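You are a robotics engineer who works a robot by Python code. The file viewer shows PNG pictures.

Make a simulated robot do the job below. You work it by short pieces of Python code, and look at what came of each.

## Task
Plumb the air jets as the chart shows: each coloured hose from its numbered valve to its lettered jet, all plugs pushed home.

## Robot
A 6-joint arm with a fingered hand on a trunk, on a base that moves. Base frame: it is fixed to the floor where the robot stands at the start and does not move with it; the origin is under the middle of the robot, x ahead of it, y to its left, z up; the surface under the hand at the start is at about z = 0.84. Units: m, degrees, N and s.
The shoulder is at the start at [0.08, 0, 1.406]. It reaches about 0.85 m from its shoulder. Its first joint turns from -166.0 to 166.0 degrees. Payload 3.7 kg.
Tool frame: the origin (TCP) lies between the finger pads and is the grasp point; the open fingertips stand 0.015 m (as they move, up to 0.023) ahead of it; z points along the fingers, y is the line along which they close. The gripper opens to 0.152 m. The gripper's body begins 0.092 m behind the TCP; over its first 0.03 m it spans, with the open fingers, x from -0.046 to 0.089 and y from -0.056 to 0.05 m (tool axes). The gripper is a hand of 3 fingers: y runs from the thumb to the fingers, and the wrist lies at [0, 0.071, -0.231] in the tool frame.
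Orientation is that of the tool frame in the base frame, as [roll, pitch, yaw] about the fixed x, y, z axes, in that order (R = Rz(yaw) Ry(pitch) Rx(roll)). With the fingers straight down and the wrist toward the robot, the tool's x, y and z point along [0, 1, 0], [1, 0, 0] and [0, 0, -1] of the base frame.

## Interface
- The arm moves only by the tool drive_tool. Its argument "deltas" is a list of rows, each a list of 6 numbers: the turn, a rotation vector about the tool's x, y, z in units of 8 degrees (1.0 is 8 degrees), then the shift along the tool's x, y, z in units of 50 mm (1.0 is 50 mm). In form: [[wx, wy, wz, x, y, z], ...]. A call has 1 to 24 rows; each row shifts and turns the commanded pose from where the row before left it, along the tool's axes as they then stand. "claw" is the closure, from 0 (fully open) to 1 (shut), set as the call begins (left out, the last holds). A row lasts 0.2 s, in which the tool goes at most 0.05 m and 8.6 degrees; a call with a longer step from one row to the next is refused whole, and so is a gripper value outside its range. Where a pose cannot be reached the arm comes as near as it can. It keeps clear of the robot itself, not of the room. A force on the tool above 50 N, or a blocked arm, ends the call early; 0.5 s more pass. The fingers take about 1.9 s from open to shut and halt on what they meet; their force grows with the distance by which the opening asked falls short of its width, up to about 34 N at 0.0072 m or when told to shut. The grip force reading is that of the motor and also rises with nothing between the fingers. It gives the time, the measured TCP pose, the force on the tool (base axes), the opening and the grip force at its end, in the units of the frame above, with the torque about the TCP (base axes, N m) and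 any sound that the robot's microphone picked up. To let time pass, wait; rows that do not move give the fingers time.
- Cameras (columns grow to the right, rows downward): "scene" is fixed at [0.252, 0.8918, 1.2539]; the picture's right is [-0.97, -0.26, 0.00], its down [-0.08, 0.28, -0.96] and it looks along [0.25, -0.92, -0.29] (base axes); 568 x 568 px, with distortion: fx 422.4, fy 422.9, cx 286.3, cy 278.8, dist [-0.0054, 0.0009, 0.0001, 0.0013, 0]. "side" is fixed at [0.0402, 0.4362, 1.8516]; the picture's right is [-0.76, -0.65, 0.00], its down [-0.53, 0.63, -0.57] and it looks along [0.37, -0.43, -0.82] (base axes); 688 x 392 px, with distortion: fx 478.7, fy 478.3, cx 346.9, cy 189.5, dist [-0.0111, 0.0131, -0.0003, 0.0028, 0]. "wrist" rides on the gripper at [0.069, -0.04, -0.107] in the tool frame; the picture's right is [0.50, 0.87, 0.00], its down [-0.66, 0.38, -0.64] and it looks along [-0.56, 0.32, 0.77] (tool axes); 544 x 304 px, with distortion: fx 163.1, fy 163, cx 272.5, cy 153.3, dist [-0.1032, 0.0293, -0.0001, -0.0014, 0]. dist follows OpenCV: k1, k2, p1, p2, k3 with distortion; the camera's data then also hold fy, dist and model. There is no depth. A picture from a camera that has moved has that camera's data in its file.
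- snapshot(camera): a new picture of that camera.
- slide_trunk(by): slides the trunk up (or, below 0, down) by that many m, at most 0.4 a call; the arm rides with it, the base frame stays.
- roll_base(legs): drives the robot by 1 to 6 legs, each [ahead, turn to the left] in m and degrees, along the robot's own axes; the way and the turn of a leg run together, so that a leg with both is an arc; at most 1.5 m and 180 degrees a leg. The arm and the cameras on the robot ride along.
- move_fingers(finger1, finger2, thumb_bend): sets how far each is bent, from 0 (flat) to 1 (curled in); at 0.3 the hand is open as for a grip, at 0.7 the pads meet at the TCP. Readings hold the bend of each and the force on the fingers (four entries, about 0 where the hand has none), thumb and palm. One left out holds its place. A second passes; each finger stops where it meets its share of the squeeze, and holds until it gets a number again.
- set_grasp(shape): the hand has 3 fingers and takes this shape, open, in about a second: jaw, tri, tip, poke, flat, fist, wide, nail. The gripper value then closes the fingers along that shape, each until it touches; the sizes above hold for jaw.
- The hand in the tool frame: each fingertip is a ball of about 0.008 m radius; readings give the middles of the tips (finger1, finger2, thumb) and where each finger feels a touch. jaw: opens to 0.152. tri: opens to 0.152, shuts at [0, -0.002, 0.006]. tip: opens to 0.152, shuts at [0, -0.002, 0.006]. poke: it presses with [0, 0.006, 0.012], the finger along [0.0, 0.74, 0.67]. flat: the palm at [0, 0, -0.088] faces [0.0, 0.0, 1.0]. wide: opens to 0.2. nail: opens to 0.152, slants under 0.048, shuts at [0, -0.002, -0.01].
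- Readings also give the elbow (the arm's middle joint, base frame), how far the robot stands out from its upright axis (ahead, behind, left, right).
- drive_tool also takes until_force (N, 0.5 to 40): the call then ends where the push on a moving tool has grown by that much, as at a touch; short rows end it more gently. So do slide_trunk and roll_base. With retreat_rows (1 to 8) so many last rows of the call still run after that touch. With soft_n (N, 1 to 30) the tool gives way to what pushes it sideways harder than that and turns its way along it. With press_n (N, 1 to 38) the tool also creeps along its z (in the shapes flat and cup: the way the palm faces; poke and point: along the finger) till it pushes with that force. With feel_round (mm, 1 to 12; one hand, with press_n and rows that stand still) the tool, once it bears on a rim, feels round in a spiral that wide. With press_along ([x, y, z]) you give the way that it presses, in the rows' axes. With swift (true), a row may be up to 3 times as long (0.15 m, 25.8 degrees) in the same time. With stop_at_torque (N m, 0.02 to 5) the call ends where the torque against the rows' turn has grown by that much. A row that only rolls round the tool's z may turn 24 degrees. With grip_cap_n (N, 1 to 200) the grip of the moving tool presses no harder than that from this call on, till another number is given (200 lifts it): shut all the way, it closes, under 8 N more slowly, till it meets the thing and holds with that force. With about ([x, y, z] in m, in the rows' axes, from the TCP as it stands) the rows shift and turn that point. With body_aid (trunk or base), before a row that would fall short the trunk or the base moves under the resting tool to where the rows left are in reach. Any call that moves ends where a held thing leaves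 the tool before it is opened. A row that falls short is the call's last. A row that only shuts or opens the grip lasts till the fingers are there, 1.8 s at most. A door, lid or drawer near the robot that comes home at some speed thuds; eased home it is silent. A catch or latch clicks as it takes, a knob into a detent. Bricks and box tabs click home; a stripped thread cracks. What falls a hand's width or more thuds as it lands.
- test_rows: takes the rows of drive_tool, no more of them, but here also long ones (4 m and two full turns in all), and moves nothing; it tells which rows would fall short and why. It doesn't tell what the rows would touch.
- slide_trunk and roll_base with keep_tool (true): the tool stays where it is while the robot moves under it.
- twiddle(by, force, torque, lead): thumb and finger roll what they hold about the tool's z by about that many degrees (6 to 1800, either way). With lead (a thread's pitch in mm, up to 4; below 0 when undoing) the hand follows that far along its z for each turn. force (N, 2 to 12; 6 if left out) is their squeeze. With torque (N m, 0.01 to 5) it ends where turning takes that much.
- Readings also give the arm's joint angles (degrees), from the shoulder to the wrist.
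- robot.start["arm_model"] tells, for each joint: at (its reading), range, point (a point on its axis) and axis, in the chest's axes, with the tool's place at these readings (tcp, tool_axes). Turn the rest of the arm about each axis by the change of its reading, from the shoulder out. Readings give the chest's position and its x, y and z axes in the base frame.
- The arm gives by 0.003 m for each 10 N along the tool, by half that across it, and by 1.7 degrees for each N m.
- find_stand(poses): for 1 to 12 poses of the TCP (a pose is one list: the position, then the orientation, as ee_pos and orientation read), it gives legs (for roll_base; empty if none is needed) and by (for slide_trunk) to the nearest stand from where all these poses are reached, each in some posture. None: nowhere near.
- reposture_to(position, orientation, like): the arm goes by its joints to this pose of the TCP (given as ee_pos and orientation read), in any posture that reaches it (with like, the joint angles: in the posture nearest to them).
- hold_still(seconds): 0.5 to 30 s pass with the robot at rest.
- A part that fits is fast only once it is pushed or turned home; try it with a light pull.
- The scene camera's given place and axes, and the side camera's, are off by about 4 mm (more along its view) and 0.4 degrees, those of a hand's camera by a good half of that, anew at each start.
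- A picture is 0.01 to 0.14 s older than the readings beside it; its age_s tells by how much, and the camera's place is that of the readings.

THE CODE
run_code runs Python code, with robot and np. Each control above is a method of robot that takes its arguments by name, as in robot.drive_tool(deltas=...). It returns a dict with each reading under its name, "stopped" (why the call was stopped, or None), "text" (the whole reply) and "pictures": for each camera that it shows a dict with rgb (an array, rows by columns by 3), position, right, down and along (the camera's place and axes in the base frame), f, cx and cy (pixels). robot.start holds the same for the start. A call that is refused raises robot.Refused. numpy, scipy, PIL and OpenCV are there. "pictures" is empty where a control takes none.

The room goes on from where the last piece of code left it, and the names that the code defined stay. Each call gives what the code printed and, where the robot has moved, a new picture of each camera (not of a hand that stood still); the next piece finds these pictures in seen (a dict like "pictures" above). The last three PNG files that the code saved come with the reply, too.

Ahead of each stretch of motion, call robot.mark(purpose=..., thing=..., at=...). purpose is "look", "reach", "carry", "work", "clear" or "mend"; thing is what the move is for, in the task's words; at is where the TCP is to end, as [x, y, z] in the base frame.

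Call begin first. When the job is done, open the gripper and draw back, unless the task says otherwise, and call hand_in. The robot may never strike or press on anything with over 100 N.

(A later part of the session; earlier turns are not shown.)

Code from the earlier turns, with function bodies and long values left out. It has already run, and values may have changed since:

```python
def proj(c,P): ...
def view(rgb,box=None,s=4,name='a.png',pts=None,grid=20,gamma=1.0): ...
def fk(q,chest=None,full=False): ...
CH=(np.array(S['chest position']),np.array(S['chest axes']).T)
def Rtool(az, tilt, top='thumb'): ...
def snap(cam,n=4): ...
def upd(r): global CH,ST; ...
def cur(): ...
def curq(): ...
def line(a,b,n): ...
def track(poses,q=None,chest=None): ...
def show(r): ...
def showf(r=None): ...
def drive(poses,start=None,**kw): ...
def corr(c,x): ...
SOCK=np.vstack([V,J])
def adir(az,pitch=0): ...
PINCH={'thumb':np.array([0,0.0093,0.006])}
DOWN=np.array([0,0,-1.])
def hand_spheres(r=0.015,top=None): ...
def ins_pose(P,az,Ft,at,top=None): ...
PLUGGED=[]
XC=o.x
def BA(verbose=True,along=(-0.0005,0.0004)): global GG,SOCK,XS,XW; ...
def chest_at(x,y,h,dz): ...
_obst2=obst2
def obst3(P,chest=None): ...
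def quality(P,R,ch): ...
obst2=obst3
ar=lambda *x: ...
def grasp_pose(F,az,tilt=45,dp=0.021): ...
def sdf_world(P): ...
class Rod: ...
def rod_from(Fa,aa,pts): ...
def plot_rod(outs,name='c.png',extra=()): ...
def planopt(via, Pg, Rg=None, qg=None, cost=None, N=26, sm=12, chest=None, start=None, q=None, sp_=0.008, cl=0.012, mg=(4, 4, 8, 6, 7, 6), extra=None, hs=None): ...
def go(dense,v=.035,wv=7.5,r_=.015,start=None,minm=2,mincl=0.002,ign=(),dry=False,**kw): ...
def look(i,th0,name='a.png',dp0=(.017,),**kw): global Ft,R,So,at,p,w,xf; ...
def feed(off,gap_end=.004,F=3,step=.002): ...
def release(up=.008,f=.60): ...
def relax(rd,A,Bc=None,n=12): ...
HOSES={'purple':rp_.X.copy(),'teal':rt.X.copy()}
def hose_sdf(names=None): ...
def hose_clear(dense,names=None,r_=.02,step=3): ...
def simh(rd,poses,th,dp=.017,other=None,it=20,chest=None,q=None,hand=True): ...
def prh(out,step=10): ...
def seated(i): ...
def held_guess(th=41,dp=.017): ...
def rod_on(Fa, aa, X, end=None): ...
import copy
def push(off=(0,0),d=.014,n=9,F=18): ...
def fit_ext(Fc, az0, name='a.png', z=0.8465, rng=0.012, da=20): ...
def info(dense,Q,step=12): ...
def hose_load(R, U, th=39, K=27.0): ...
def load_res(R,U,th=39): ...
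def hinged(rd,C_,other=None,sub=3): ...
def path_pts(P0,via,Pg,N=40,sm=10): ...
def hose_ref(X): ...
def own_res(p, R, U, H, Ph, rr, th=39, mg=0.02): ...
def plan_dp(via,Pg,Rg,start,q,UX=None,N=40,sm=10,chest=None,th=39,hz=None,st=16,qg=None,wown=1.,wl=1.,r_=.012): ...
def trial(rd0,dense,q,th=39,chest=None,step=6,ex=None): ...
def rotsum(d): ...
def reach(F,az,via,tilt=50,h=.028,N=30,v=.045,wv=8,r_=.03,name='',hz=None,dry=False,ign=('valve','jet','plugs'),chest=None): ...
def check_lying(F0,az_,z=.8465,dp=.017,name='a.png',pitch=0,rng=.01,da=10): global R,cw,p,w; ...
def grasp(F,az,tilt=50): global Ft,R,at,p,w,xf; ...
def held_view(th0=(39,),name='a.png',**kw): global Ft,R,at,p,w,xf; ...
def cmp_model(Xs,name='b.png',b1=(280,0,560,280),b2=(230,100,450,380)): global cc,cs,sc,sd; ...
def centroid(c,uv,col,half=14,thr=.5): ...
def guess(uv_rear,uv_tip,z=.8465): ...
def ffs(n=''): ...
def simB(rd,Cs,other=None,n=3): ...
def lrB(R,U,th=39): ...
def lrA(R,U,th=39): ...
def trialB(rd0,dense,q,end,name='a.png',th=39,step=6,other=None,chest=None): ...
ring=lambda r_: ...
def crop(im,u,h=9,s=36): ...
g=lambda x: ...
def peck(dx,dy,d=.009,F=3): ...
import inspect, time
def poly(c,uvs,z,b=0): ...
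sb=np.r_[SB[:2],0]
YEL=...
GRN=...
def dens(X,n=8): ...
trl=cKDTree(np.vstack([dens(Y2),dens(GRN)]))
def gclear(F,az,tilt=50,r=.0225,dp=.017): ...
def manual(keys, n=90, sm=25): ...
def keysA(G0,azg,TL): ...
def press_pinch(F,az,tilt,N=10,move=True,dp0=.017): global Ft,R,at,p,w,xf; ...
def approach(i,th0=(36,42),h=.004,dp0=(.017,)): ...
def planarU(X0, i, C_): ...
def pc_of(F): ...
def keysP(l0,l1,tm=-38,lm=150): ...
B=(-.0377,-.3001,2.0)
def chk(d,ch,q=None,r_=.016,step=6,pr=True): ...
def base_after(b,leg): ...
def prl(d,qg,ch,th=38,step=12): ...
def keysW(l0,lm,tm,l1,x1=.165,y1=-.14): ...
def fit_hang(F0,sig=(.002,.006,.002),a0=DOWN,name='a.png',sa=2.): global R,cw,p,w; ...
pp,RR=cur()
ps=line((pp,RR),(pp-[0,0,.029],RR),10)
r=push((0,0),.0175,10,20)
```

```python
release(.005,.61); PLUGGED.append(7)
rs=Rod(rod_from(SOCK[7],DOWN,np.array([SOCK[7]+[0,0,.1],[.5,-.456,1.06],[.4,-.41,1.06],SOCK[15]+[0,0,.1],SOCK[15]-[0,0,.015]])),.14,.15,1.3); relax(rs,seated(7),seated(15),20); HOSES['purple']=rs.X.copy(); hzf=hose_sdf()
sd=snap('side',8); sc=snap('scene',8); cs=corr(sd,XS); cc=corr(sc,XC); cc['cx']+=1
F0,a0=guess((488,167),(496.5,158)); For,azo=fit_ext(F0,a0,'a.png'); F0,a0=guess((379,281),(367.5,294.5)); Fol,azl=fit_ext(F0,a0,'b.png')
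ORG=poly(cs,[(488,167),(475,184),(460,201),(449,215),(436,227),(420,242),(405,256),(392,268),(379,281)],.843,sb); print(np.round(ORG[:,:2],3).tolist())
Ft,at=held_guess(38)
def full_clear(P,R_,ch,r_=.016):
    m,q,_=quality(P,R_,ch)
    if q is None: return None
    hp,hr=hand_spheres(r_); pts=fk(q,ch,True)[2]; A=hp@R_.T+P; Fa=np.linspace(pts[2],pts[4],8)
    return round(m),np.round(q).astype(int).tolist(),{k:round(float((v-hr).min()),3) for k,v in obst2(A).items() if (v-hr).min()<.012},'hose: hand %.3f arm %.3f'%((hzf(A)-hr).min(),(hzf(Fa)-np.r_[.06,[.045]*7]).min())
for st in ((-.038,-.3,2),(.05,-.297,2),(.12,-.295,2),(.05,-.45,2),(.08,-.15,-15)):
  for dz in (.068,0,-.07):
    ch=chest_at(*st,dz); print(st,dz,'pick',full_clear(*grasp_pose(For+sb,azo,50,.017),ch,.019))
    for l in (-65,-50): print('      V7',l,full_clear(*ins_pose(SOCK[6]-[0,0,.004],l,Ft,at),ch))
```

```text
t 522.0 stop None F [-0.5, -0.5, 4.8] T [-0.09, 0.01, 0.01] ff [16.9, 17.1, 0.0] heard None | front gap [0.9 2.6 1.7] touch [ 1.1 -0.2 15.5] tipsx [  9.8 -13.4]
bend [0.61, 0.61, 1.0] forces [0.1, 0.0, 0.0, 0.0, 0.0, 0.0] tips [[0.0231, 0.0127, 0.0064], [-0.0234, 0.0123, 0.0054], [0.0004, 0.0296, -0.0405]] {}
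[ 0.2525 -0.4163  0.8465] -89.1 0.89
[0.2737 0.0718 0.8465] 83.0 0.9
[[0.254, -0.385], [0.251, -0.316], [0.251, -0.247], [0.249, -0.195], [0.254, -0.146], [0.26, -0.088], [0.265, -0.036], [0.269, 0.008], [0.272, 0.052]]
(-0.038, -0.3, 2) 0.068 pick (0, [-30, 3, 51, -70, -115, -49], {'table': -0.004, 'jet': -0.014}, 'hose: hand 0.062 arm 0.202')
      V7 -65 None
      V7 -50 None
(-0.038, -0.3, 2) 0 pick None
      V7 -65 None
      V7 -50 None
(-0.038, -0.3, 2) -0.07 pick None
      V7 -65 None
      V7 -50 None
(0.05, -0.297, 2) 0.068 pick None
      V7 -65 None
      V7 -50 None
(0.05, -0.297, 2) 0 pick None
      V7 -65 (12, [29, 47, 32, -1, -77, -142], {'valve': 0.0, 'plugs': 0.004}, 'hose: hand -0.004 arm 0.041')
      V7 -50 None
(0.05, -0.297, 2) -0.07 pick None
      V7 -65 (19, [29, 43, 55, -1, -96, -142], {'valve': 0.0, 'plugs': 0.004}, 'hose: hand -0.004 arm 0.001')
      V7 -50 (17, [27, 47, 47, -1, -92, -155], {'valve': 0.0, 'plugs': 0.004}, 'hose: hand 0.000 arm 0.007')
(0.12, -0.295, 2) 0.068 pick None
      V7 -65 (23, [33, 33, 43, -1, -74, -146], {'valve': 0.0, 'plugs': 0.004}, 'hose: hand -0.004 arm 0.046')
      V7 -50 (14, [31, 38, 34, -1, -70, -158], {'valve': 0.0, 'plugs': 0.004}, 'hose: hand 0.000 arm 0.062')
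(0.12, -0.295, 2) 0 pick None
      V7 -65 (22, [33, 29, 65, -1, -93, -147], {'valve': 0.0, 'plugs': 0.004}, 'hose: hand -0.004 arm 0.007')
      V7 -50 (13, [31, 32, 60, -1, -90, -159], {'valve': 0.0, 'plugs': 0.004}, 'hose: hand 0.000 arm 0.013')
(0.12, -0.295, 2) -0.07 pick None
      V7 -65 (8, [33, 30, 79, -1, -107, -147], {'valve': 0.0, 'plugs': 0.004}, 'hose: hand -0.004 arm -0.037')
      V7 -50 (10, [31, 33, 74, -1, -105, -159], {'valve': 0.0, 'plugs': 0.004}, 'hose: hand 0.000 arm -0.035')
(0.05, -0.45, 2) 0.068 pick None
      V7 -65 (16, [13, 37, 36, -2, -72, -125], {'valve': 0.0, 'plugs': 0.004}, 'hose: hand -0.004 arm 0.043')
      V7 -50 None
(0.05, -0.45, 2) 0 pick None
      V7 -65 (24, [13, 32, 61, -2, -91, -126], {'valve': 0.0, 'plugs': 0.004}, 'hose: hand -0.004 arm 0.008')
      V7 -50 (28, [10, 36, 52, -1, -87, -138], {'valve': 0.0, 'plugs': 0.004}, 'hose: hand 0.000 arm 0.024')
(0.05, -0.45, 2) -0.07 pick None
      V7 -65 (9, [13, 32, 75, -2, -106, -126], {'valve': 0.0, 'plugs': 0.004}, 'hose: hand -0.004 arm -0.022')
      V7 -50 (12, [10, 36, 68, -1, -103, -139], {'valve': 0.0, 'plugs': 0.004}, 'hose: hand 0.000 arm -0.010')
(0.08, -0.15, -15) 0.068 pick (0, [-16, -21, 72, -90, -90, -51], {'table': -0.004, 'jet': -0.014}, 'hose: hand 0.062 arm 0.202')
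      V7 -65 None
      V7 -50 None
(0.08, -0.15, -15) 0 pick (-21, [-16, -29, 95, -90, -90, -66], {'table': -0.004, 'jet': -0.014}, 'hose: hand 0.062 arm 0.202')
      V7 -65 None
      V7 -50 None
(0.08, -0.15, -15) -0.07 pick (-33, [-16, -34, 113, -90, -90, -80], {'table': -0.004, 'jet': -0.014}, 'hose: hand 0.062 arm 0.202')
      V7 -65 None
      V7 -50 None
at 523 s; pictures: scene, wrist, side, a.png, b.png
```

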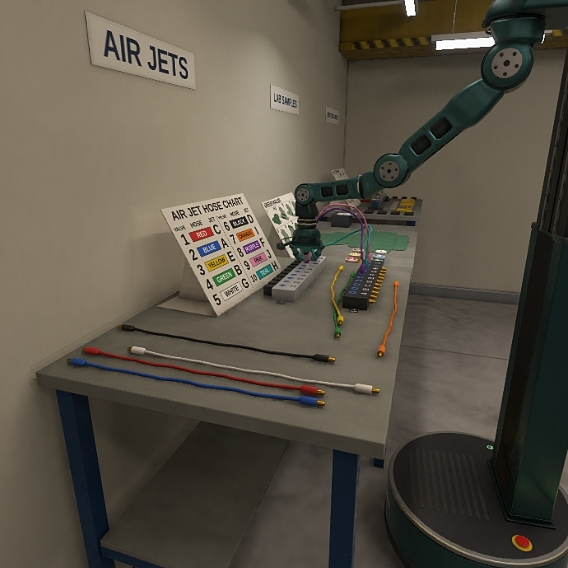

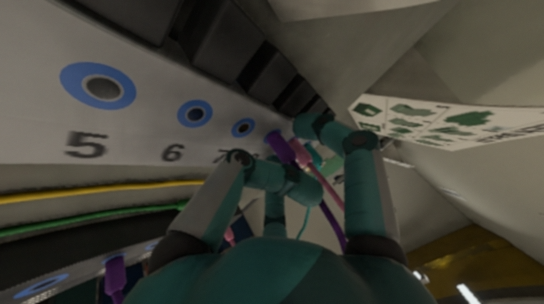

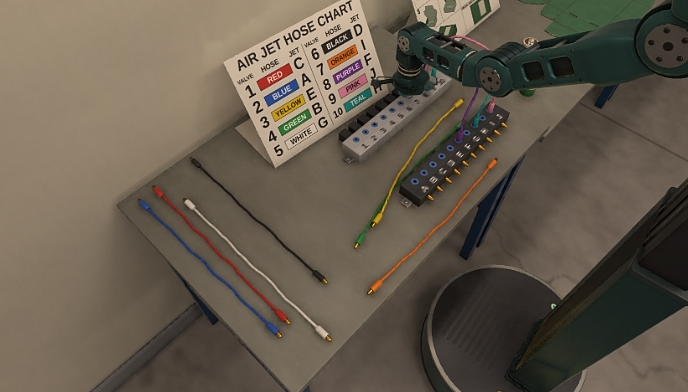

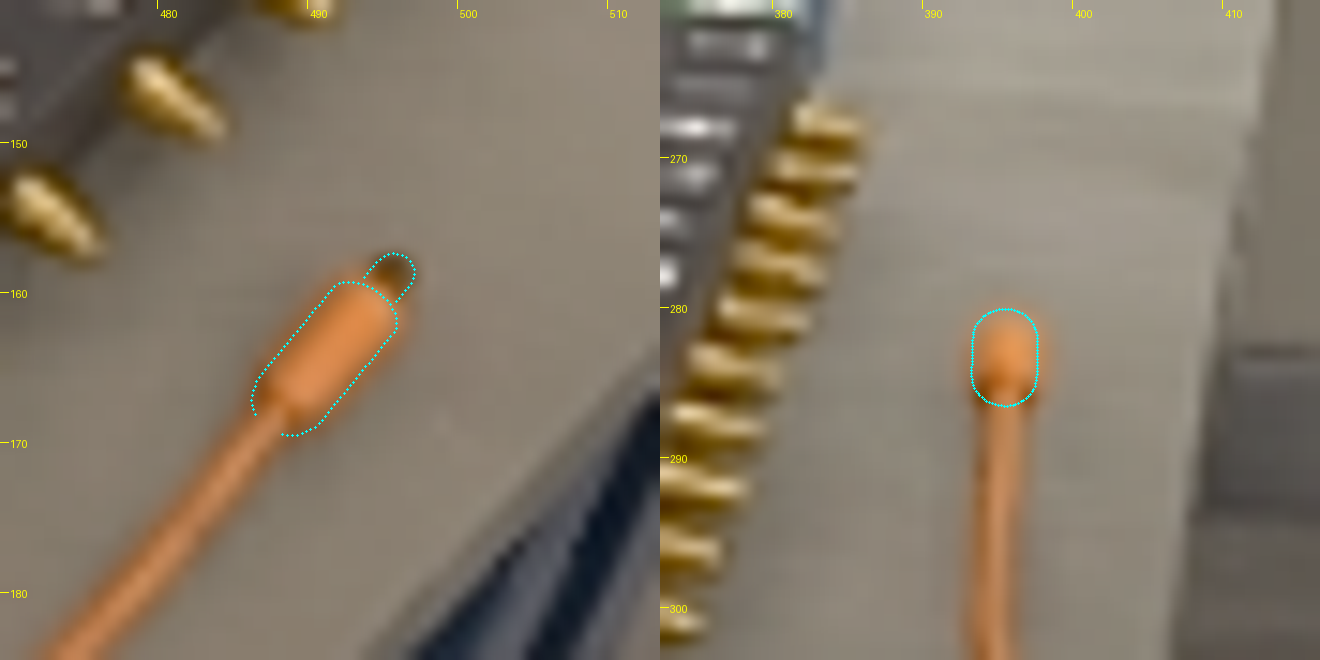

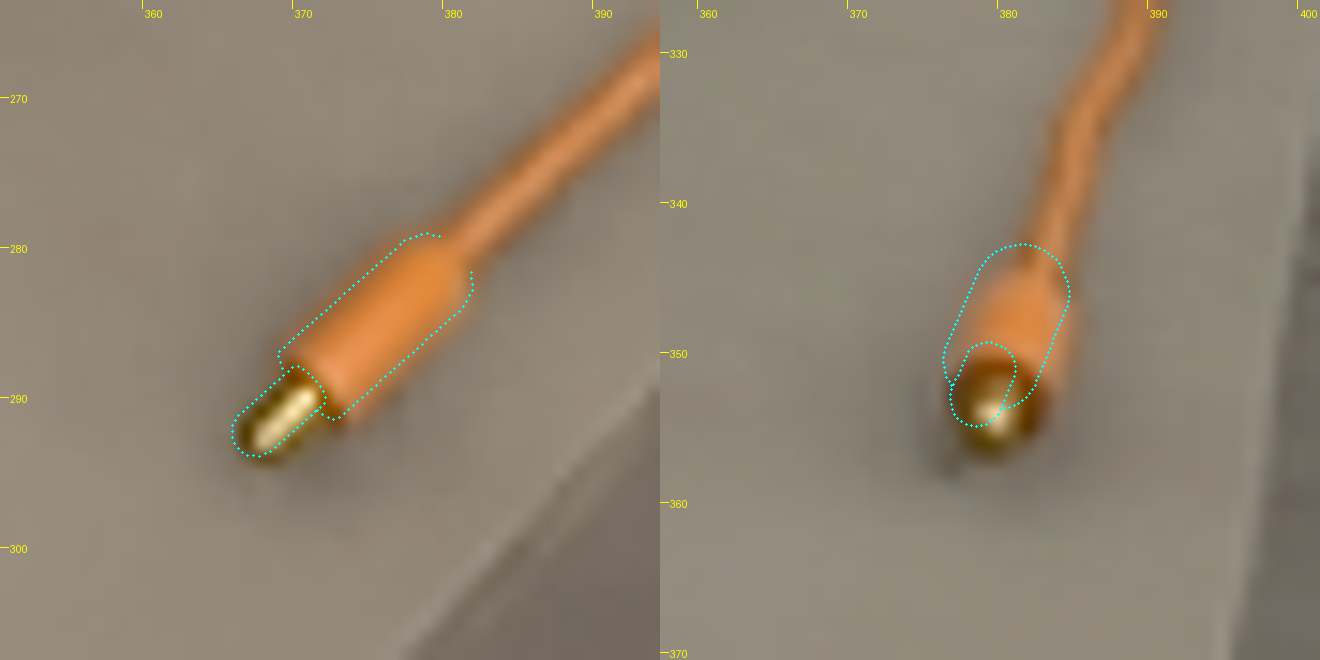

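```python
For2=For+sb; Fol2=Fol+sb; V=SOCK[6]
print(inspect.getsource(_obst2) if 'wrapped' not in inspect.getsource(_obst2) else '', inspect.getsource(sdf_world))
chT=chest_at(-.038,-.3,2,.068)
for x,y,az in ((.24,-.41,275),(.24,-.41,285),(.245,-.41,290),(.245,-.45,285),(.25,-.41,295),(.26,-.41,305)):
    print(x,y,az,full_clear(*grasp_pose(ar(x,y,.8465),az,50,.017),chT,.019))
for t in (0,15,30): print('upright',t,full_clear(*grasp_pose(For2,275,t,.012),chT,.02))
Xo=np.vstack([ORG[1:]+[0,0,.001],Fol2-adir(azl)*.029,Fol2+adir(azl)*.015]); ro=rod_on(For2,adir(azo),Xo)
F1=ar(.245,-.415,.8465); simB(ro,[(For2+(F1-For2)*t,adir(271+17*t)) for t in np.linspace(0,1,6)]); G0=F1-adir(288)*.017
def keysO(G0,az,l1,zt=1.0): return [(G0,az,50),(G0+[.003,.01,.05],az,45),(ar(.28,-.34,zt-.03),az+2,30),(ar(.38,-.32,zt),l1,5),(ar(.49,-.37,zt-.02),l1,-25),(V+[-.005,.012,.075],l1,-37),(V+[0,0,.047],l1,-38),(V+[0,0,.017],l1,-38)]
d=manual(keysO(G0,288,297),90,12); chM=chest_at(.08,-.296,2,0.)
o=simh(copy.deepcopy(ro),d,38,q=np.array([-20,0,60,-70,-100,-60.]),chest=chM,hand=False); prh(o,8); plot_rod(o[::8]+[o[-1]],'a.png',extra=list(HOSES.values())+[YEL,GRN])
```

```text
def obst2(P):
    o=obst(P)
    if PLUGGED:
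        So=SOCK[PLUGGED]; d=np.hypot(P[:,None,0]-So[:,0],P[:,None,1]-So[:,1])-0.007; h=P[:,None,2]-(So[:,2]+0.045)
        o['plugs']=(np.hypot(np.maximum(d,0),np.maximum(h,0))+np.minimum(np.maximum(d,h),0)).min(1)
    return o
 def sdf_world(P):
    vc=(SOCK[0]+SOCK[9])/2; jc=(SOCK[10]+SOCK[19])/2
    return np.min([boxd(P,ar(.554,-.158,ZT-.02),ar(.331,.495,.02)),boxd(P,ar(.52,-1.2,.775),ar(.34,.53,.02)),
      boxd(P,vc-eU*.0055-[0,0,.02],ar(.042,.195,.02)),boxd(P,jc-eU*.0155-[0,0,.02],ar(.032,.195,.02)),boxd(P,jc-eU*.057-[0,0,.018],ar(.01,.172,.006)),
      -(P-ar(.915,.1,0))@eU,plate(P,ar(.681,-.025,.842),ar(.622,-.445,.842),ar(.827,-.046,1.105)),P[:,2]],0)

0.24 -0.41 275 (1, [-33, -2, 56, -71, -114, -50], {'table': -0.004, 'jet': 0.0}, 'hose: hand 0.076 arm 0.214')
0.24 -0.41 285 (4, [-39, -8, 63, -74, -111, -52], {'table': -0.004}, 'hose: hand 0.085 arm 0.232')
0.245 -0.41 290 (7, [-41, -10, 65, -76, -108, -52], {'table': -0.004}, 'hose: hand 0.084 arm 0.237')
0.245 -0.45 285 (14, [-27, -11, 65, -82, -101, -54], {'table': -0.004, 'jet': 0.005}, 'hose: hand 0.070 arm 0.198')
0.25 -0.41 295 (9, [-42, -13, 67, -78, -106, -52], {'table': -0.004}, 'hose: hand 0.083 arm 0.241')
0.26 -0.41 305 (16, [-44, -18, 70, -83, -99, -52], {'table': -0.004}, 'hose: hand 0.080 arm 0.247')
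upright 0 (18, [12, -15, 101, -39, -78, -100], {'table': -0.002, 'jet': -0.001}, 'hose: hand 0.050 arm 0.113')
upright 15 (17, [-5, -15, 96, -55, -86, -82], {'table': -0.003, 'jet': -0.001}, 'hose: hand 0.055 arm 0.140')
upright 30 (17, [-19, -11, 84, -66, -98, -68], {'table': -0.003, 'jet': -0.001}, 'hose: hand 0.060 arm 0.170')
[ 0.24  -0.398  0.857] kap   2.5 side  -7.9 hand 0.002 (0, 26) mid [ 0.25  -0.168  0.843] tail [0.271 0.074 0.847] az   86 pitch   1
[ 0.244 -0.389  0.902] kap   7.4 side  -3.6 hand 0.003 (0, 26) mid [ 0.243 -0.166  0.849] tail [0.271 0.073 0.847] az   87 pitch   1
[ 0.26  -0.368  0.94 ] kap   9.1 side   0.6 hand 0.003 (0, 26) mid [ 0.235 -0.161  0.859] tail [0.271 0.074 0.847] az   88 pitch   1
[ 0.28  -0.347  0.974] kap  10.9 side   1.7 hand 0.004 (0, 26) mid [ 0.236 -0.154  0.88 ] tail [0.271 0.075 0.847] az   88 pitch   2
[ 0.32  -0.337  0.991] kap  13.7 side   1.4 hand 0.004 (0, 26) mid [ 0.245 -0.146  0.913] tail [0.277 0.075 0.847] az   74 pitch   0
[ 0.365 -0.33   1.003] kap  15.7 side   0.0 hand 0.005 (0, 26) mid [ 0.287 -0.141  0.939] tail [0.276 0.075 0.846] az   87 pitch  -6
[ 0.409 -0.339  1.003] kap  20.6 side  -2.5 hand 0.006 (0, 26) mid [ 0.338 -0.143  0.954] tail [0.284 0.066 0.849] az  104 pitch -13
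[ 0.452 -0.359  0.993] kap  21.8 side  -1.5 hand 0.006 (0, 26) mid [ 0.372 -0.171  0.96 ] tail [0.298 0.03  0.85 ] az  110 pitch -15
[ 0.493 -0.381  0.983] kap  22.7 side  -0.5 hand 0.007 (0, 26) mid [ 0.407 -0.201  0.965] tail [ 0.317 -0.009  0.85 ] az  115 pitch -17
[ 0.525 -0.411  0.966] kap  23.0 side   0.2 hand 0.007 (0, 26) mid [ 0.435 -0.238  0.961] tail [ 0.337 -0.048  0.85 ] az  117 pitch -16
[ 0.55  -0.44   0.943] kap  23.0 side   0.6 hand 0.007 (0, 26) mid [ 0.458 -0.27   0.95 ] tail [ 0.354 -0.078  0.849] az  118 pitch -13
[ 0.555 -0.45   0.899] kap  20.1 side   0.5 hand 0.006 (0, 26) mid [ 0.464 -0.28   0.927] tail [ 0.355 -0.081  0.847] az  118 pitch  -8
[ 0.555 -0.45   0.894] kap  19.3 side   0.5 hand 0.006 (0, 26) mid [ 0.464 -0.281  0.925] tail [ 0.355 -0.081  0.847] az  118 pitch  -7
at 523 s; pictures: a.png
```

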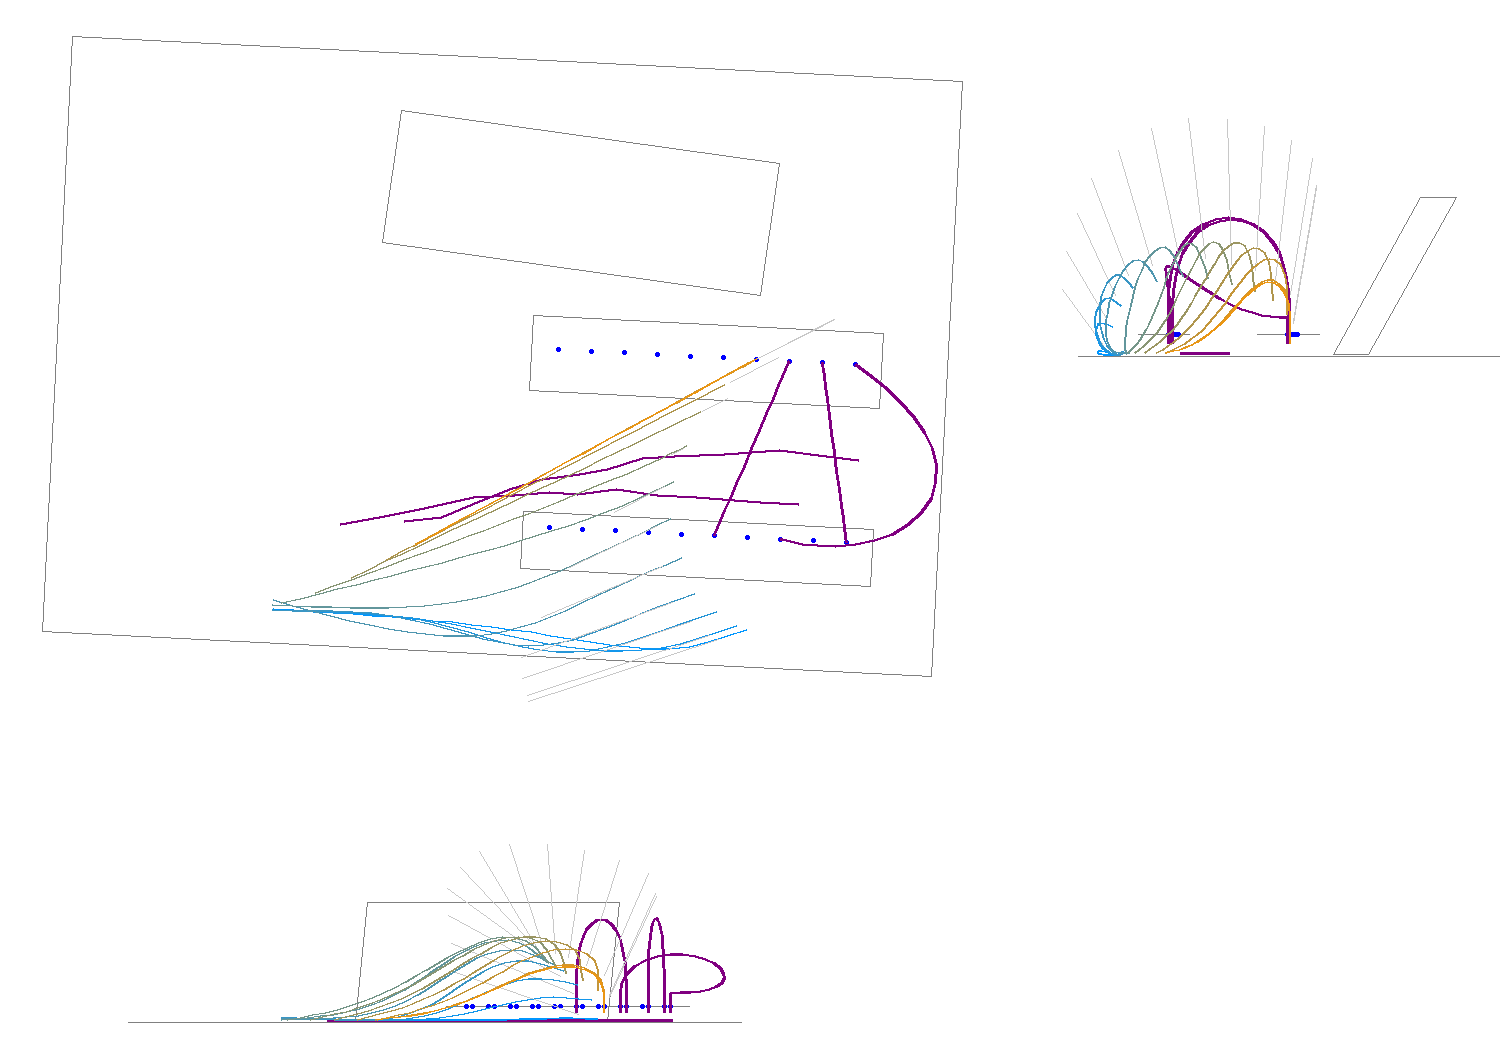

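```python
def gclear2(F,az,pitch,r=.019,dp=.017):
    Rg=Rtool(az,50+pitch); Pg=F-adir(az,pitch)*dp-Rg@PINCH['thumb']; hp,hr=hand_spheres(r); P=hp@Rg.T+Pg+[0,0,.0015]
    L=np.vstack([np.linspace(P[k],P[k+1],5) for k in (0,1,2,4,5,6)]); lr_=np.concatenate([np.linspace(hr[k],hr[k+1],5) for k in (0,1,2,4,5,6)])
    o=obst2(L); return {k:round(float(v),4) for k,v in {'valve':(o['valve']-lr_).min(),'jet':(o['jet']-lr_).min(),'hoses':(trl.query(L)[0]-.003-lr_).min()}.items()}
print(adir(0,-10))
t0=time.time()
for ys,zt in ((-.47,1.0),(-.52,1.04),(-.56,1.08)):
    ro=rod_on(For2,adir(azo),Xo); F1=ar(.245+(ys+.41)*.05,ys,.8465); simB(ro,[(For2+(F1-For2)*t,adir(271+14*t)) for t in np.linspace(0,1,12)]); G0=F1-adir(285)*.017; tl0=ro.X[-2].copy()
    ks=[(G0,285,50),(G0+[.003,.01,.05],285,45),(ar(.26,ys+.08,zt-.05),287,38),(ar(.30,-.33,zt+.02),292,30),(ar(.42,-.31,zt+.02),300,20),(ar(.54,-.36,.99),302,-5),(V+[.003,.012,.075],302,-32),(V+[0,0,.047],302,-38),(V+[0,0,.017],302,-38)]
    d=manual(ks,90,12); o=simh(ro,d,38,q=np.array([-20,0,60,-70,-100,-60.]),chest=chM,hand=False)
    X=o[-1][2]; a=X[-1]-X[-3]; a/=np.linalg.norm(a); azt=np.degrees(np.arctan2(a[1],a[0])); pt=np.degrees(np.arcsin(a[2])); Ftl=X[-1]-a*.015
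    print(ys,np.round(tl0,3),'->',np.round(Ftl,3),round(azt),round(pt),gclear2(Ftl,azt,pt),[(round(x[3]),round(x[4])) for x in o[::8]],time.time()-t0)
plot_rod(o[::8]+[o[-1]],'a.png',extra=list(HOSES.values())+[YEL,GRN])
```

```text
[ 0.9848  0.     -0.1736]
-0.47 [0.268 0.02  0.847] -> [ 0.345 -0.078  0.846] 120 -8 {'valve': 0.1018, 'jet': 0.0108, 'hoses': -0.0064} [(3, -6), (7, -1), (8, 5), (9, 6), (11, 6), (12, 6), (13, 6), (14, 3), (20, 0), (22, 0), (23, 0), (21, -1)] 0.5293095111846924
-0.52 [ 0.263 -0.03   0.847] -> [ 0.334 -0.083  0.846] 121 -8 {'valve': 0.1084, 'jet': 0.006, 'hoses': -0.0056} [(3, -6), (8, -1), (10, 2), (11, 4), (12, 6), (12, 7), (12, 8), (13, 8), (14, 6), (21, 1), (23, 0), (21, 0)] 1.019191026687622
-0.56 [ 0.26  -0.07   0.847] -> [ 0.312 -0.096  0.847] 126 -12 {'valve': 0.1284, 'jet': 0.0009, 'hoses': 0.0112} [(3, -6), (9, -2), (12, -1), (14, 1), (13, 5), (13, 7), (13, 8), (13, 8), (13, 8), (14, 6), (22, 2), (21, 1)] 1.4784700870513916
at 523 s; pictures: a.png
```

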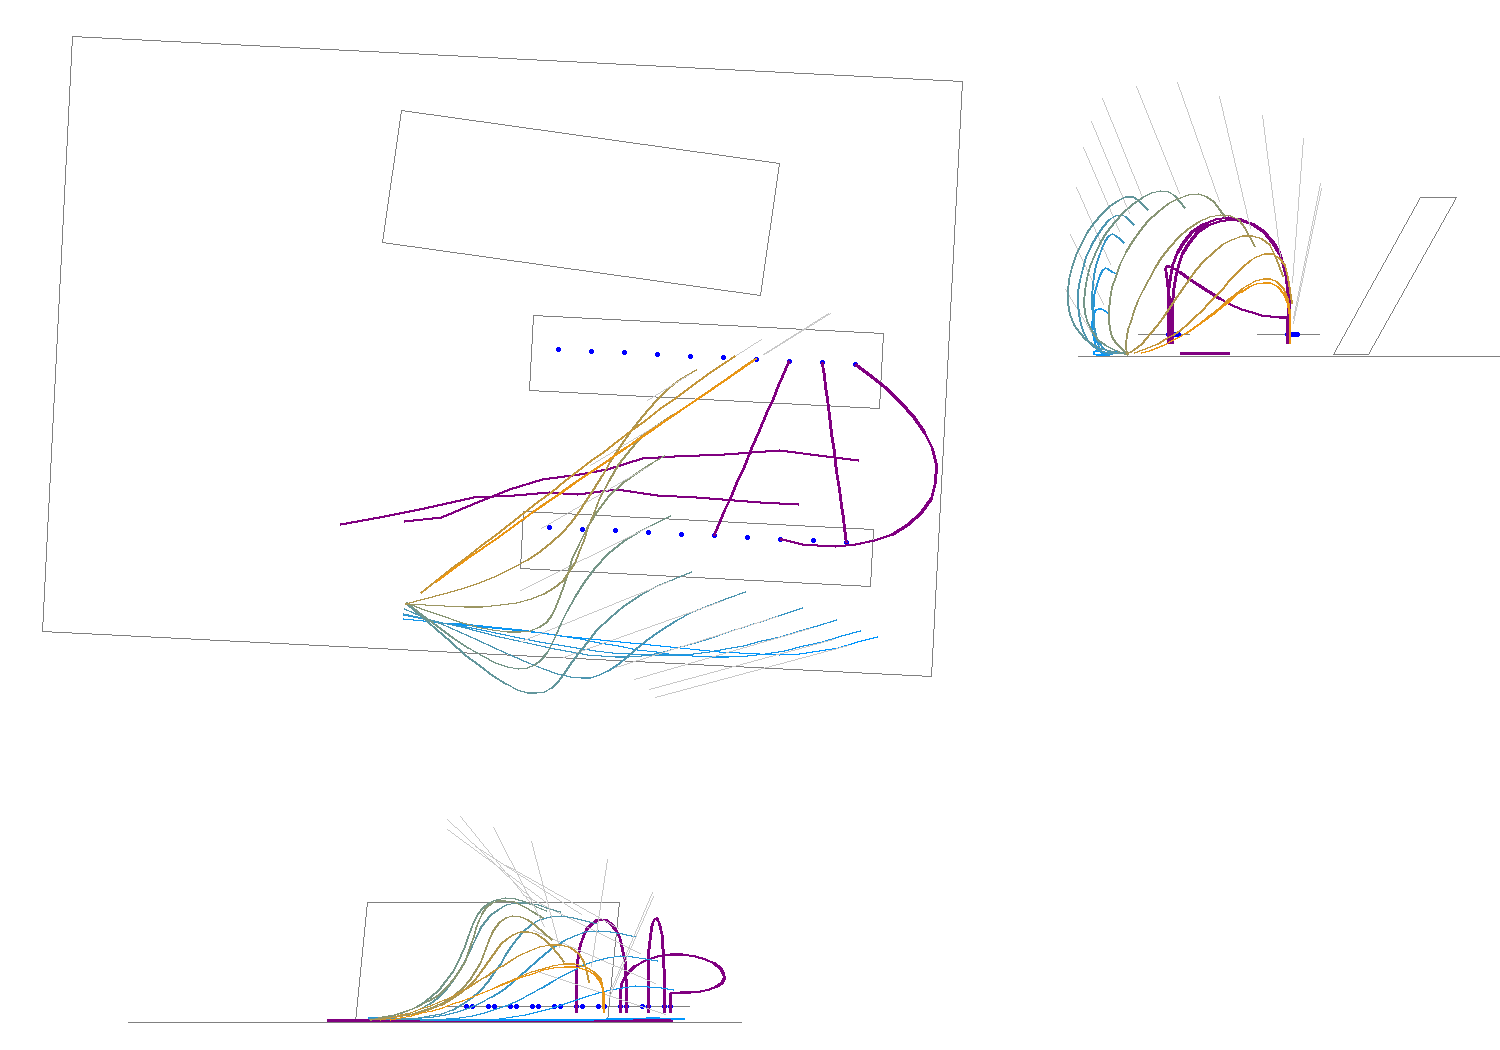

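```python
sC=base_after(B,(-.11,0)); chC=chest_at(*sC,.068); RUN=.255; sD=base_after(sC,(RUN,0)); chD=chest_at(*sD,.068); fw=adir(2)*RUN
print('upright',full_clear(*grasp_pose(For2,276,25,.012),chC,.02))
def carryO(F1,az1,top,azt,tt,l1=300):
    G0=F1-adir(az1)*.017
    dA=manual([(G0,az1,50),(G0+[.002,.0,.06],az1,50),(G0+[.012,.005,.17],az1+2,(50+tt)/2),(top+[-.008,-.04,-.005],azt-3,tt),(top,azt,tt)],50,8)
    dB=[(dA[-1][0]+fw*t,dA[-1][1]) for t in np.linspace(0,1,25)]
    dC=manual([(top+fw,azt,tt),(ar(.555,-.385,1.04),l1,15),(ar(.562,-.41,.985),l1,-20),(V+[.003,.006,.072],l1,-36),(V+[0,0,.047],l1,-38),(V+[0,0,.013],l1,-38)],60,8)
    return dA,dB,dC
for ys,az1,top,azt,tt in ((-.50,280,ar(.275,-.39,1.11),289,50),(-.50,280,ar(.28,-.385,1.12),292,45)):
    F1=ar(.237,ys,.8465); print('pick',full_clear(*grasp_pose(F1,az1,50,.017),chC,.019))
    ro=rod_on(For2,adir(azo),Xo); simB(ro,[(For2+(F1-For2)*t,adir(271+(az1-271)*t)) for t in np.linspace(0,1,12)])
    dA,dB,dC=carryO(F1,az1,top,azt,tt)
    try:
        qa=quality(*dA[0],chC)[1]; print(chk(dA,chC,qa,pr=False)); qa2=track(dA,qa,chC)[-1]; print(np.round(qa2),chk(dC,chD,qa2,pr=False))
        hp,hr=hand_spheres(.016); print([round(float((hzf(hp@R_.T+P)-hr).min()),3) for P,R_ in (dA+dB+dC)[30::6]])
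    except Exception as e: print(e)
    o=simh(ro,dA+dB+dC,38,q=qa,chest=chC,hand=False)
    X=o[-1][2]; a=X[-1]-X[-3]; a/=np.linalg.norm(a); azq=np.degrees(np.arctan2(a[1],a[0])); pt=np.degrees(np.arcsin(a[2])); Ftl=X[-1]-a*.015
    print('->',np.round(Ftl,3),round(azq),round(pt),gclear2(Ftl,azq,pt),[(round(x[3]),round(x[4])) for x in o[::8]])
plot_rod(o[::10]+[o[-1]],'a.png',extra=list(HOSES.values())+[YEL,GRN])
view(sc['rgb'],(80,400,568,568),3,'b.png',grid=20,gamma=.6,pts=proj(cc,[[x,y,z] for x in (.39,) for y in (-.3,-.1,.1) for z in (0,.1,.2,.3)]))
```

```text
upright (26, [-10, 5, 70, -64, -89, -74], {'table': -0.003, 'jet': -0.0}, 'hose: hand 0.059 arm 0.161')
pick (24, [-6, 8, 44, -91, -88, -52], {'table': -0.004, 'jet': 0.004}, 'hose: hand 0.074 arm 0.159')
(np.float64(20.3), 4, 44, {'table': (-0.0025, 0, 5), 'jet': (0.0053, 0, 6), 'column': (-0.0175, 26, 19)})
[ -22.    2.  114.  -92.  -95. -116.] (np.float64(19.1), 3, 38, {'table': (0.0399, 59, 0), 'valve': (0.0046, 59, 0), 'chart': (0.0589, 59, 6), 'plugs': (0.008, 56, 10)})
[0.083, 0.093, 0.105, 0.11, 0.085, 0.055, 0.047, 0.064, 0.068, 0.062, 0.059, 0.052, 0.039, 0.028, 0.014, 0.005, 0.005, -0.0]
-> [ 0.32  -0.1    0.846] 124 -8 {'valve': 0.1135, 'jet': -0.0078, 'hoses': 0.0035} [(3, -4), (7, -4), (9, -3), (11, -3), (12, -3), (14, -2), (14, 0), (14, 2), (14, 1), (14, 2), (15, 2), (16, 1), (18, 1), (21, 2), (22, 2), (23, 2), (21, 1)]
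pick (24, [-6, 8, 44, -91, -88, -52], {'table': -0.004, 'jet': 0.004}, 'hose: hand 0.074 arm 0.159')
(np.float64(21.6), 4, 44, {'table': (-0.0025, 0, 5), 'jet': (0.0053, 0, 6), 'column': (-0.0176, 24, 19)})
[ -21.    3.  119.  -86.  -93. -122.] (np.float64(19.1), 3, 38, {'table': (0.0399, 59, 0), 'valve': (0.0046, 59, 0), 'chart': (0.0589, 59, 6), 'plugs': (0.008, 55, 10)})
[0.085, 0.097, 0.108, 0.116, 0.09, 0.065, 0.058, 0.075, 0.076, 0.066, 0.06, 0.049, 0.038, 0.026, 0.013, 0.005, 0.004, -0.0]
-> [ 0.321 -0.099  0.846] 124 -8 {'valve': 0.1131, 'jet': -0.0078, 'hoses': 0.0031} [(3, -4), (7, -3), (10, -3), (12, -3), (13, -3), (15, -3), (15, 0), (15, 1), (15, 0), (15, 2), (16, 1), (16, 1), (17, 1), (21, 2), (22, 2), (23, 2), (21, 1)]
at 523 s; pictures: a.png, b.png
```

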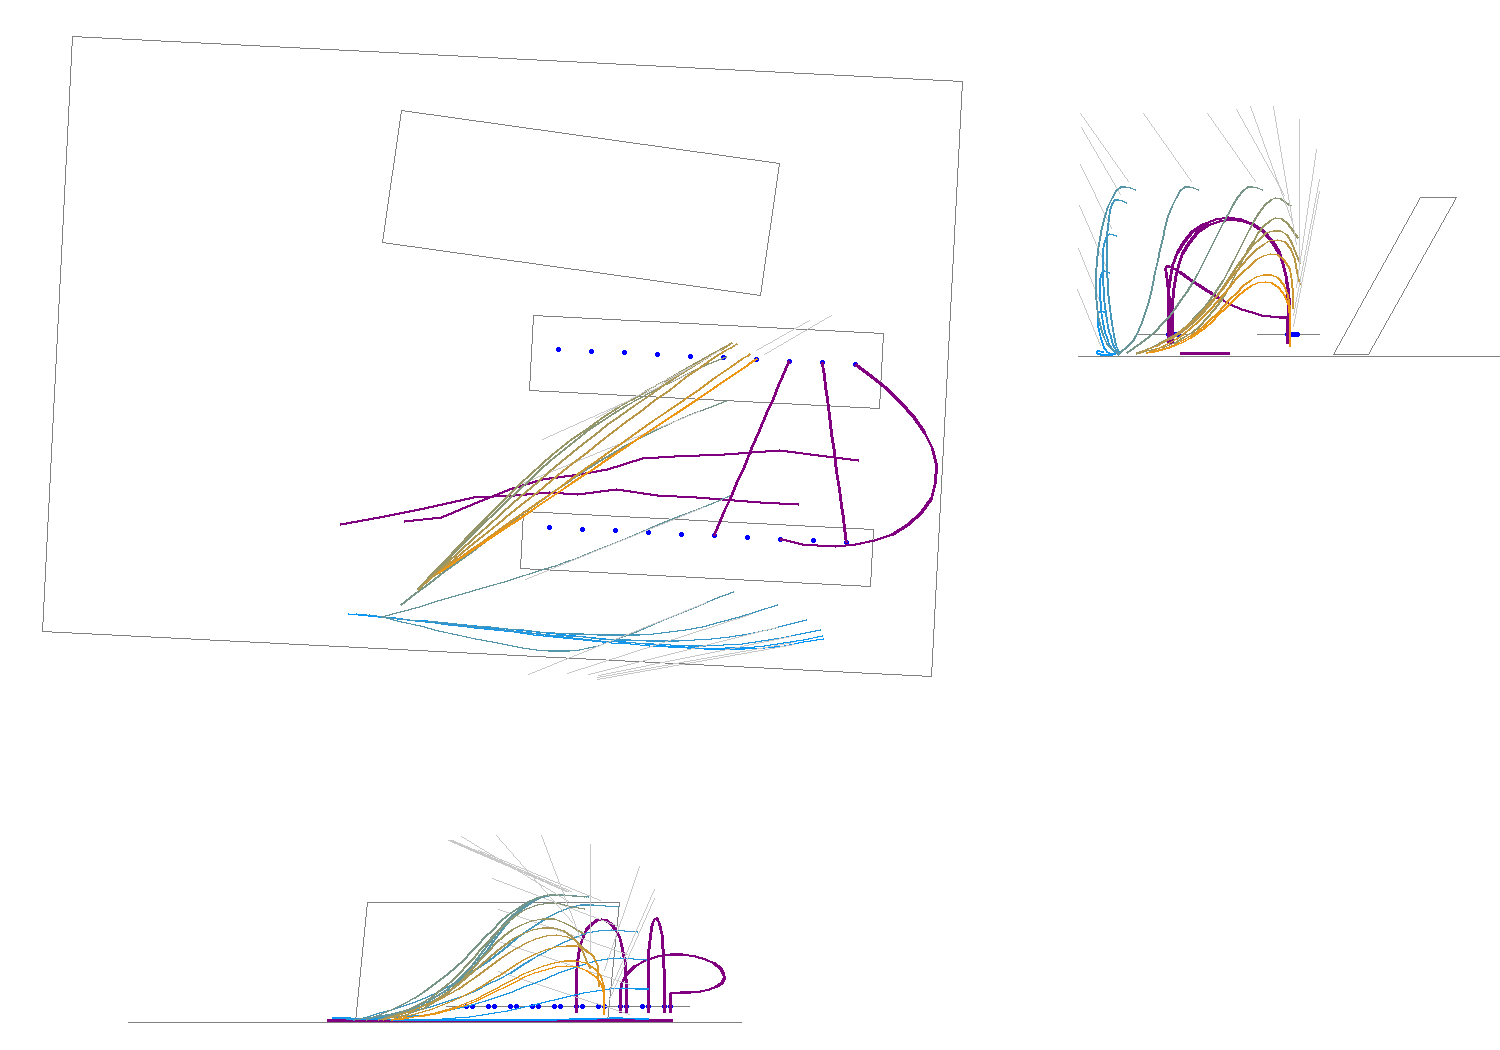

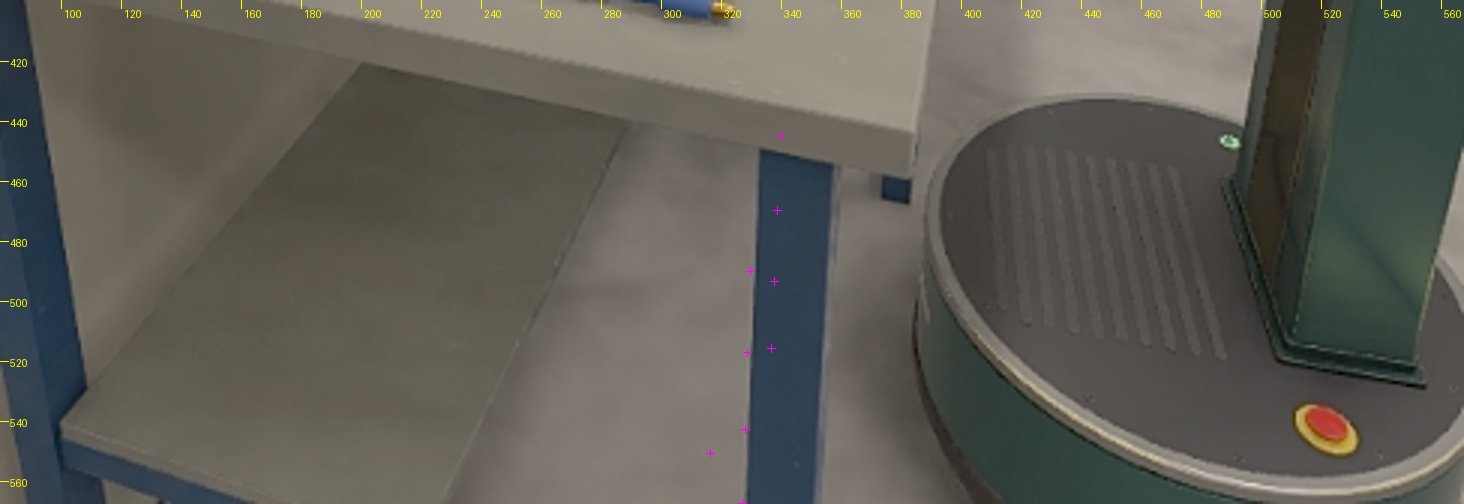

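```python
def clear(poses,Q=None,r=0.015,chest=None):
    Q=track(poses,chest=chest) if Q is None else Q; hp,hr=hand_spheres(r); best_={}
    for i,((p,R),q) in enumerate(zip(poses,Q)):
        P=hp@R.T+p; rr=hr
        if not np.isnan(q).any():
            pts=fk(q,chest,True)[2]; P=np.vstack([P,pts[2],pts[3],(pts[3]+pts[4])/2,(pts[1]+pts[2])/2]); rr=np.r_[hr,.06,.05,.045,.06]
        for k,d in obst3(P,chest).items():
            d=d-rr; j=d.argmin()
            if k not in best_ or d[j]<best_[k][0]: best_[k]=(round(float(d[j]),4),i,int(j))
    return {k:v for k,v in best_.items() if v[0]<0.06}
p,R=cur(); pc=p+R@PINCH['thumb']
d=manual([(pc,100,-37),(pc+[-.003,.03,.022],102,-37),(ar(.54,-.37,.93),118,-41),(ar(.52,-.27,.93),140,-44)],40,8); d[0]=(p,R)
robot.mark(purpose='clear',thing='draw back from valve 8',at=[float(v) for v in d[-1][0]])
print(hose_clear(d,r_=.026,step=6)); r=go(d,.035,7,r_=.026,ign=('valve','plugs'))
if r is not None:
    robot.mark(purpose='reach',thing='orange hose, right plug',at=[float(v) for v in For2])
    r=upd(robot.slide_trunk(by=.045)); r=upd(robot.roll_base(legs=[[-.11,0]])); show(r); B=(CH[0][0],CH[0][1],np.degrees(np.arctan2(CH[1][1,0],CH[1][0,0]))); print(B)
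    Pg,Rg=grasp_pose(For2,275,25,.013); qg=quality(Pg,Rg,CH)[1]
    d,Q=planopt([ar(.31,-.26,.96),ar(.25,-.34,.93)],Pg+[0,0,.03],Rg,qg=qg,extra=hzf,hs=hand_spheres(.026)); prl(d,curq(),CH); print(rotsum(d),hose_clear(d,r_=.026,step=10)); go(d,.04,7.5,r_=.026,dry=True)
```

```text
[(-0.006, 8), (0.015, 4), (0.04, 4), (0.068, 5), (0.096, 5), (0.119, 6), (0.131, 6), (0.139, 6)]
rows 8 margin 13.5 step 11.3 q3min 44 {'table': (0.0492, 0, 4), 'valve': (0.0138, 0, 4), 'chart': (0.0578, 0, 1), 'plugs': (0.0046, 0, 4)} qend [ -13.   18.   86.   -3. -102.   54.]
t 525.3 stop None pos [0.5112, -0.2625, 0.93] rpy [135.5, 0.0, 50.0] F [0.4, 0.4, 1.2] w 0.0387 ff 0.1 q [-13.5, 17.6, 0.0, 86.2, -3.7, -101.3, 54.6] chest [-0.0391, -0.301, 1.4302]
t 528.3 stop None pos [0.4031, -0.2661, 0.9734] rpy [135.7, 0.0, 50.0] F [0.2, -0.6, -0.4] w 0.0387 ff 0.0 q [-13.4, 17.6, 0.0, 86.2, -3.6, -101.4, 54.7] chest [-0.1452, -0.3042, 1.4755]
(np.float64(-0.1452), np.float64(-0.3042), np.float64(1.9942844219415456))
[ 0.403 -0.266  0.973] lean  140 pitch -96 xz 0.00 [ -13.   17.   86.   -4. -101.   55.]
[ 0.378 -0.264  0.97 ] lean  152 pitch -97 xz -0.10 [ -15.   12.   92.   -9. -104.   43.]
[ 0.353 -0.263  0.966] lean  164 pitch -97 xz -0.20 [ -17.    7.   98.  -14. -106.   31.]
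[ 0.328 -0.261  0.963] lean  177 pitch -96 xz -0.30 [ -19.    2.  103.  -19. -107.   18.]
[ 0.306 -0.266  0.958] lean  190 pitch -91 xz -0.39 [ -20.   -2.  106.  -24. -108.    5.]
[ 0.291 -0.285  0.951] lean  203 pitch -83 xz -0.46 [ -17.   -4.  107.  -29. -108.  -10.]
[ 0.277 -0.304  0.943] lean  218 pitch -72 xz -0.49 [ -15.   -5.  107.  -35. -108.  -25.]
[ 0.262 -0.324  0.936] lean  232 pitch -60 xz -0.47 [ -14.   -5.  106.  -42. -108.  -40.]
[ 0.251 -0.343  0.927] lean  246 pitch -49 xz -0.40 [ -13.   -4.  102.  -48. -106.  -53.]
[ 0.25  -0.363  0.913] lean  258 pitch -39 xz -0.29 [ -11.   -2.   95.  -54. -102.  -64.]
[ 0.251 -0.384  0.898] lean  268 pitch -31 xz -0.14 [-10.   1.  86. -60. -97. -74.]
148.67607409802042 [(0.087, 5), (0.085, 5), (0.087, 5), (0.091, 5), (0.099, 5), (0.098, 5), (0.091, 5), (0.085, 5), (0.08, 5), (0.078, 5), (0.073, 5), (0.066, 5), (0.061, 5), (0.058, 6)]
rows 21 margin 7.0 step 8.6 q3min 78 {'table': (0.0257, 20, 0), 'jet': (0.008, 20, 5), 'plugs': (0.054, 20, 6)} qend [-10.   3.  79. -64. -93. -80.]
at 528 s; pictures: scene, wrist, side
```

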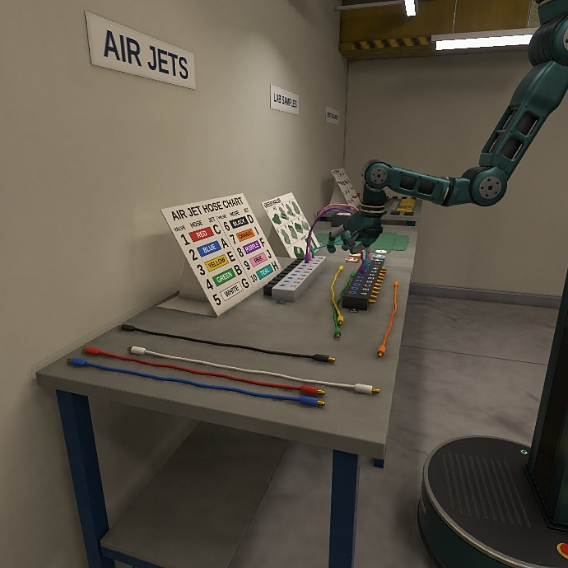

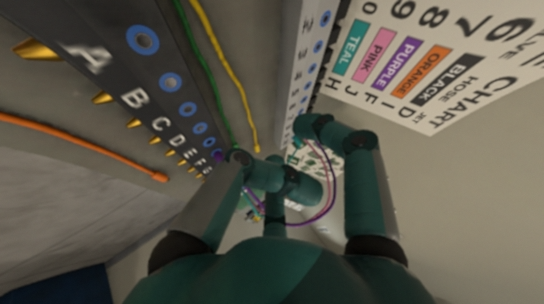

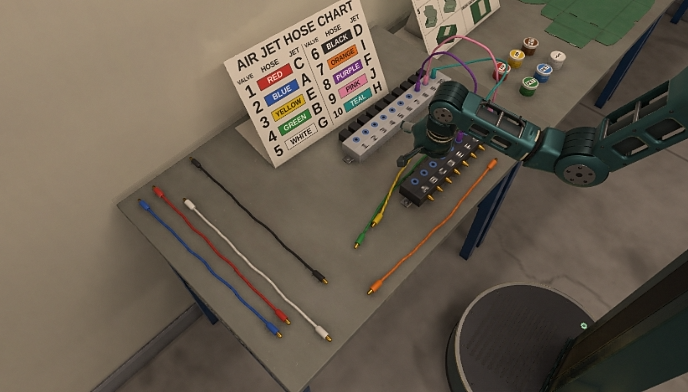

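```python
r=upd(robot.move_fingers(finger1=.647,finger2=.647))
r=go(d,.04,8,r_=.02); Fo,azo2=check_lying(For2,azo+360)
```

```text
rows 20 margin 6.7 step 9.0 q3min 78 {'table': (0.027, 19, 0), 'jet': (0.0108, 19, 5), 'plugs': (0.0547, 19, 6)} qend [-10.   3.  79. -64. -93. -80.]
t 533.9 stop None pos [0.2496, -0.399, 0.8867] rpy [-155.2, -0.1, -174.9] F [0.2, 0.5, -0.3] w 0.0379 ff 0.0 q [-9.8, 3.4, 0.0, 78.8, -64.1, -92.7, -80.1] chest [-0.1467, -0.3045, 1.4736]
plug [ 0.2508 -0.4169  0.8465] az 268.1 score 0.60 | hand az -84.9; tips behind front 24.0, side -1.6, above axis 30.4 mm
at 534 s; pictures: scene, wrist, side, a.png
```

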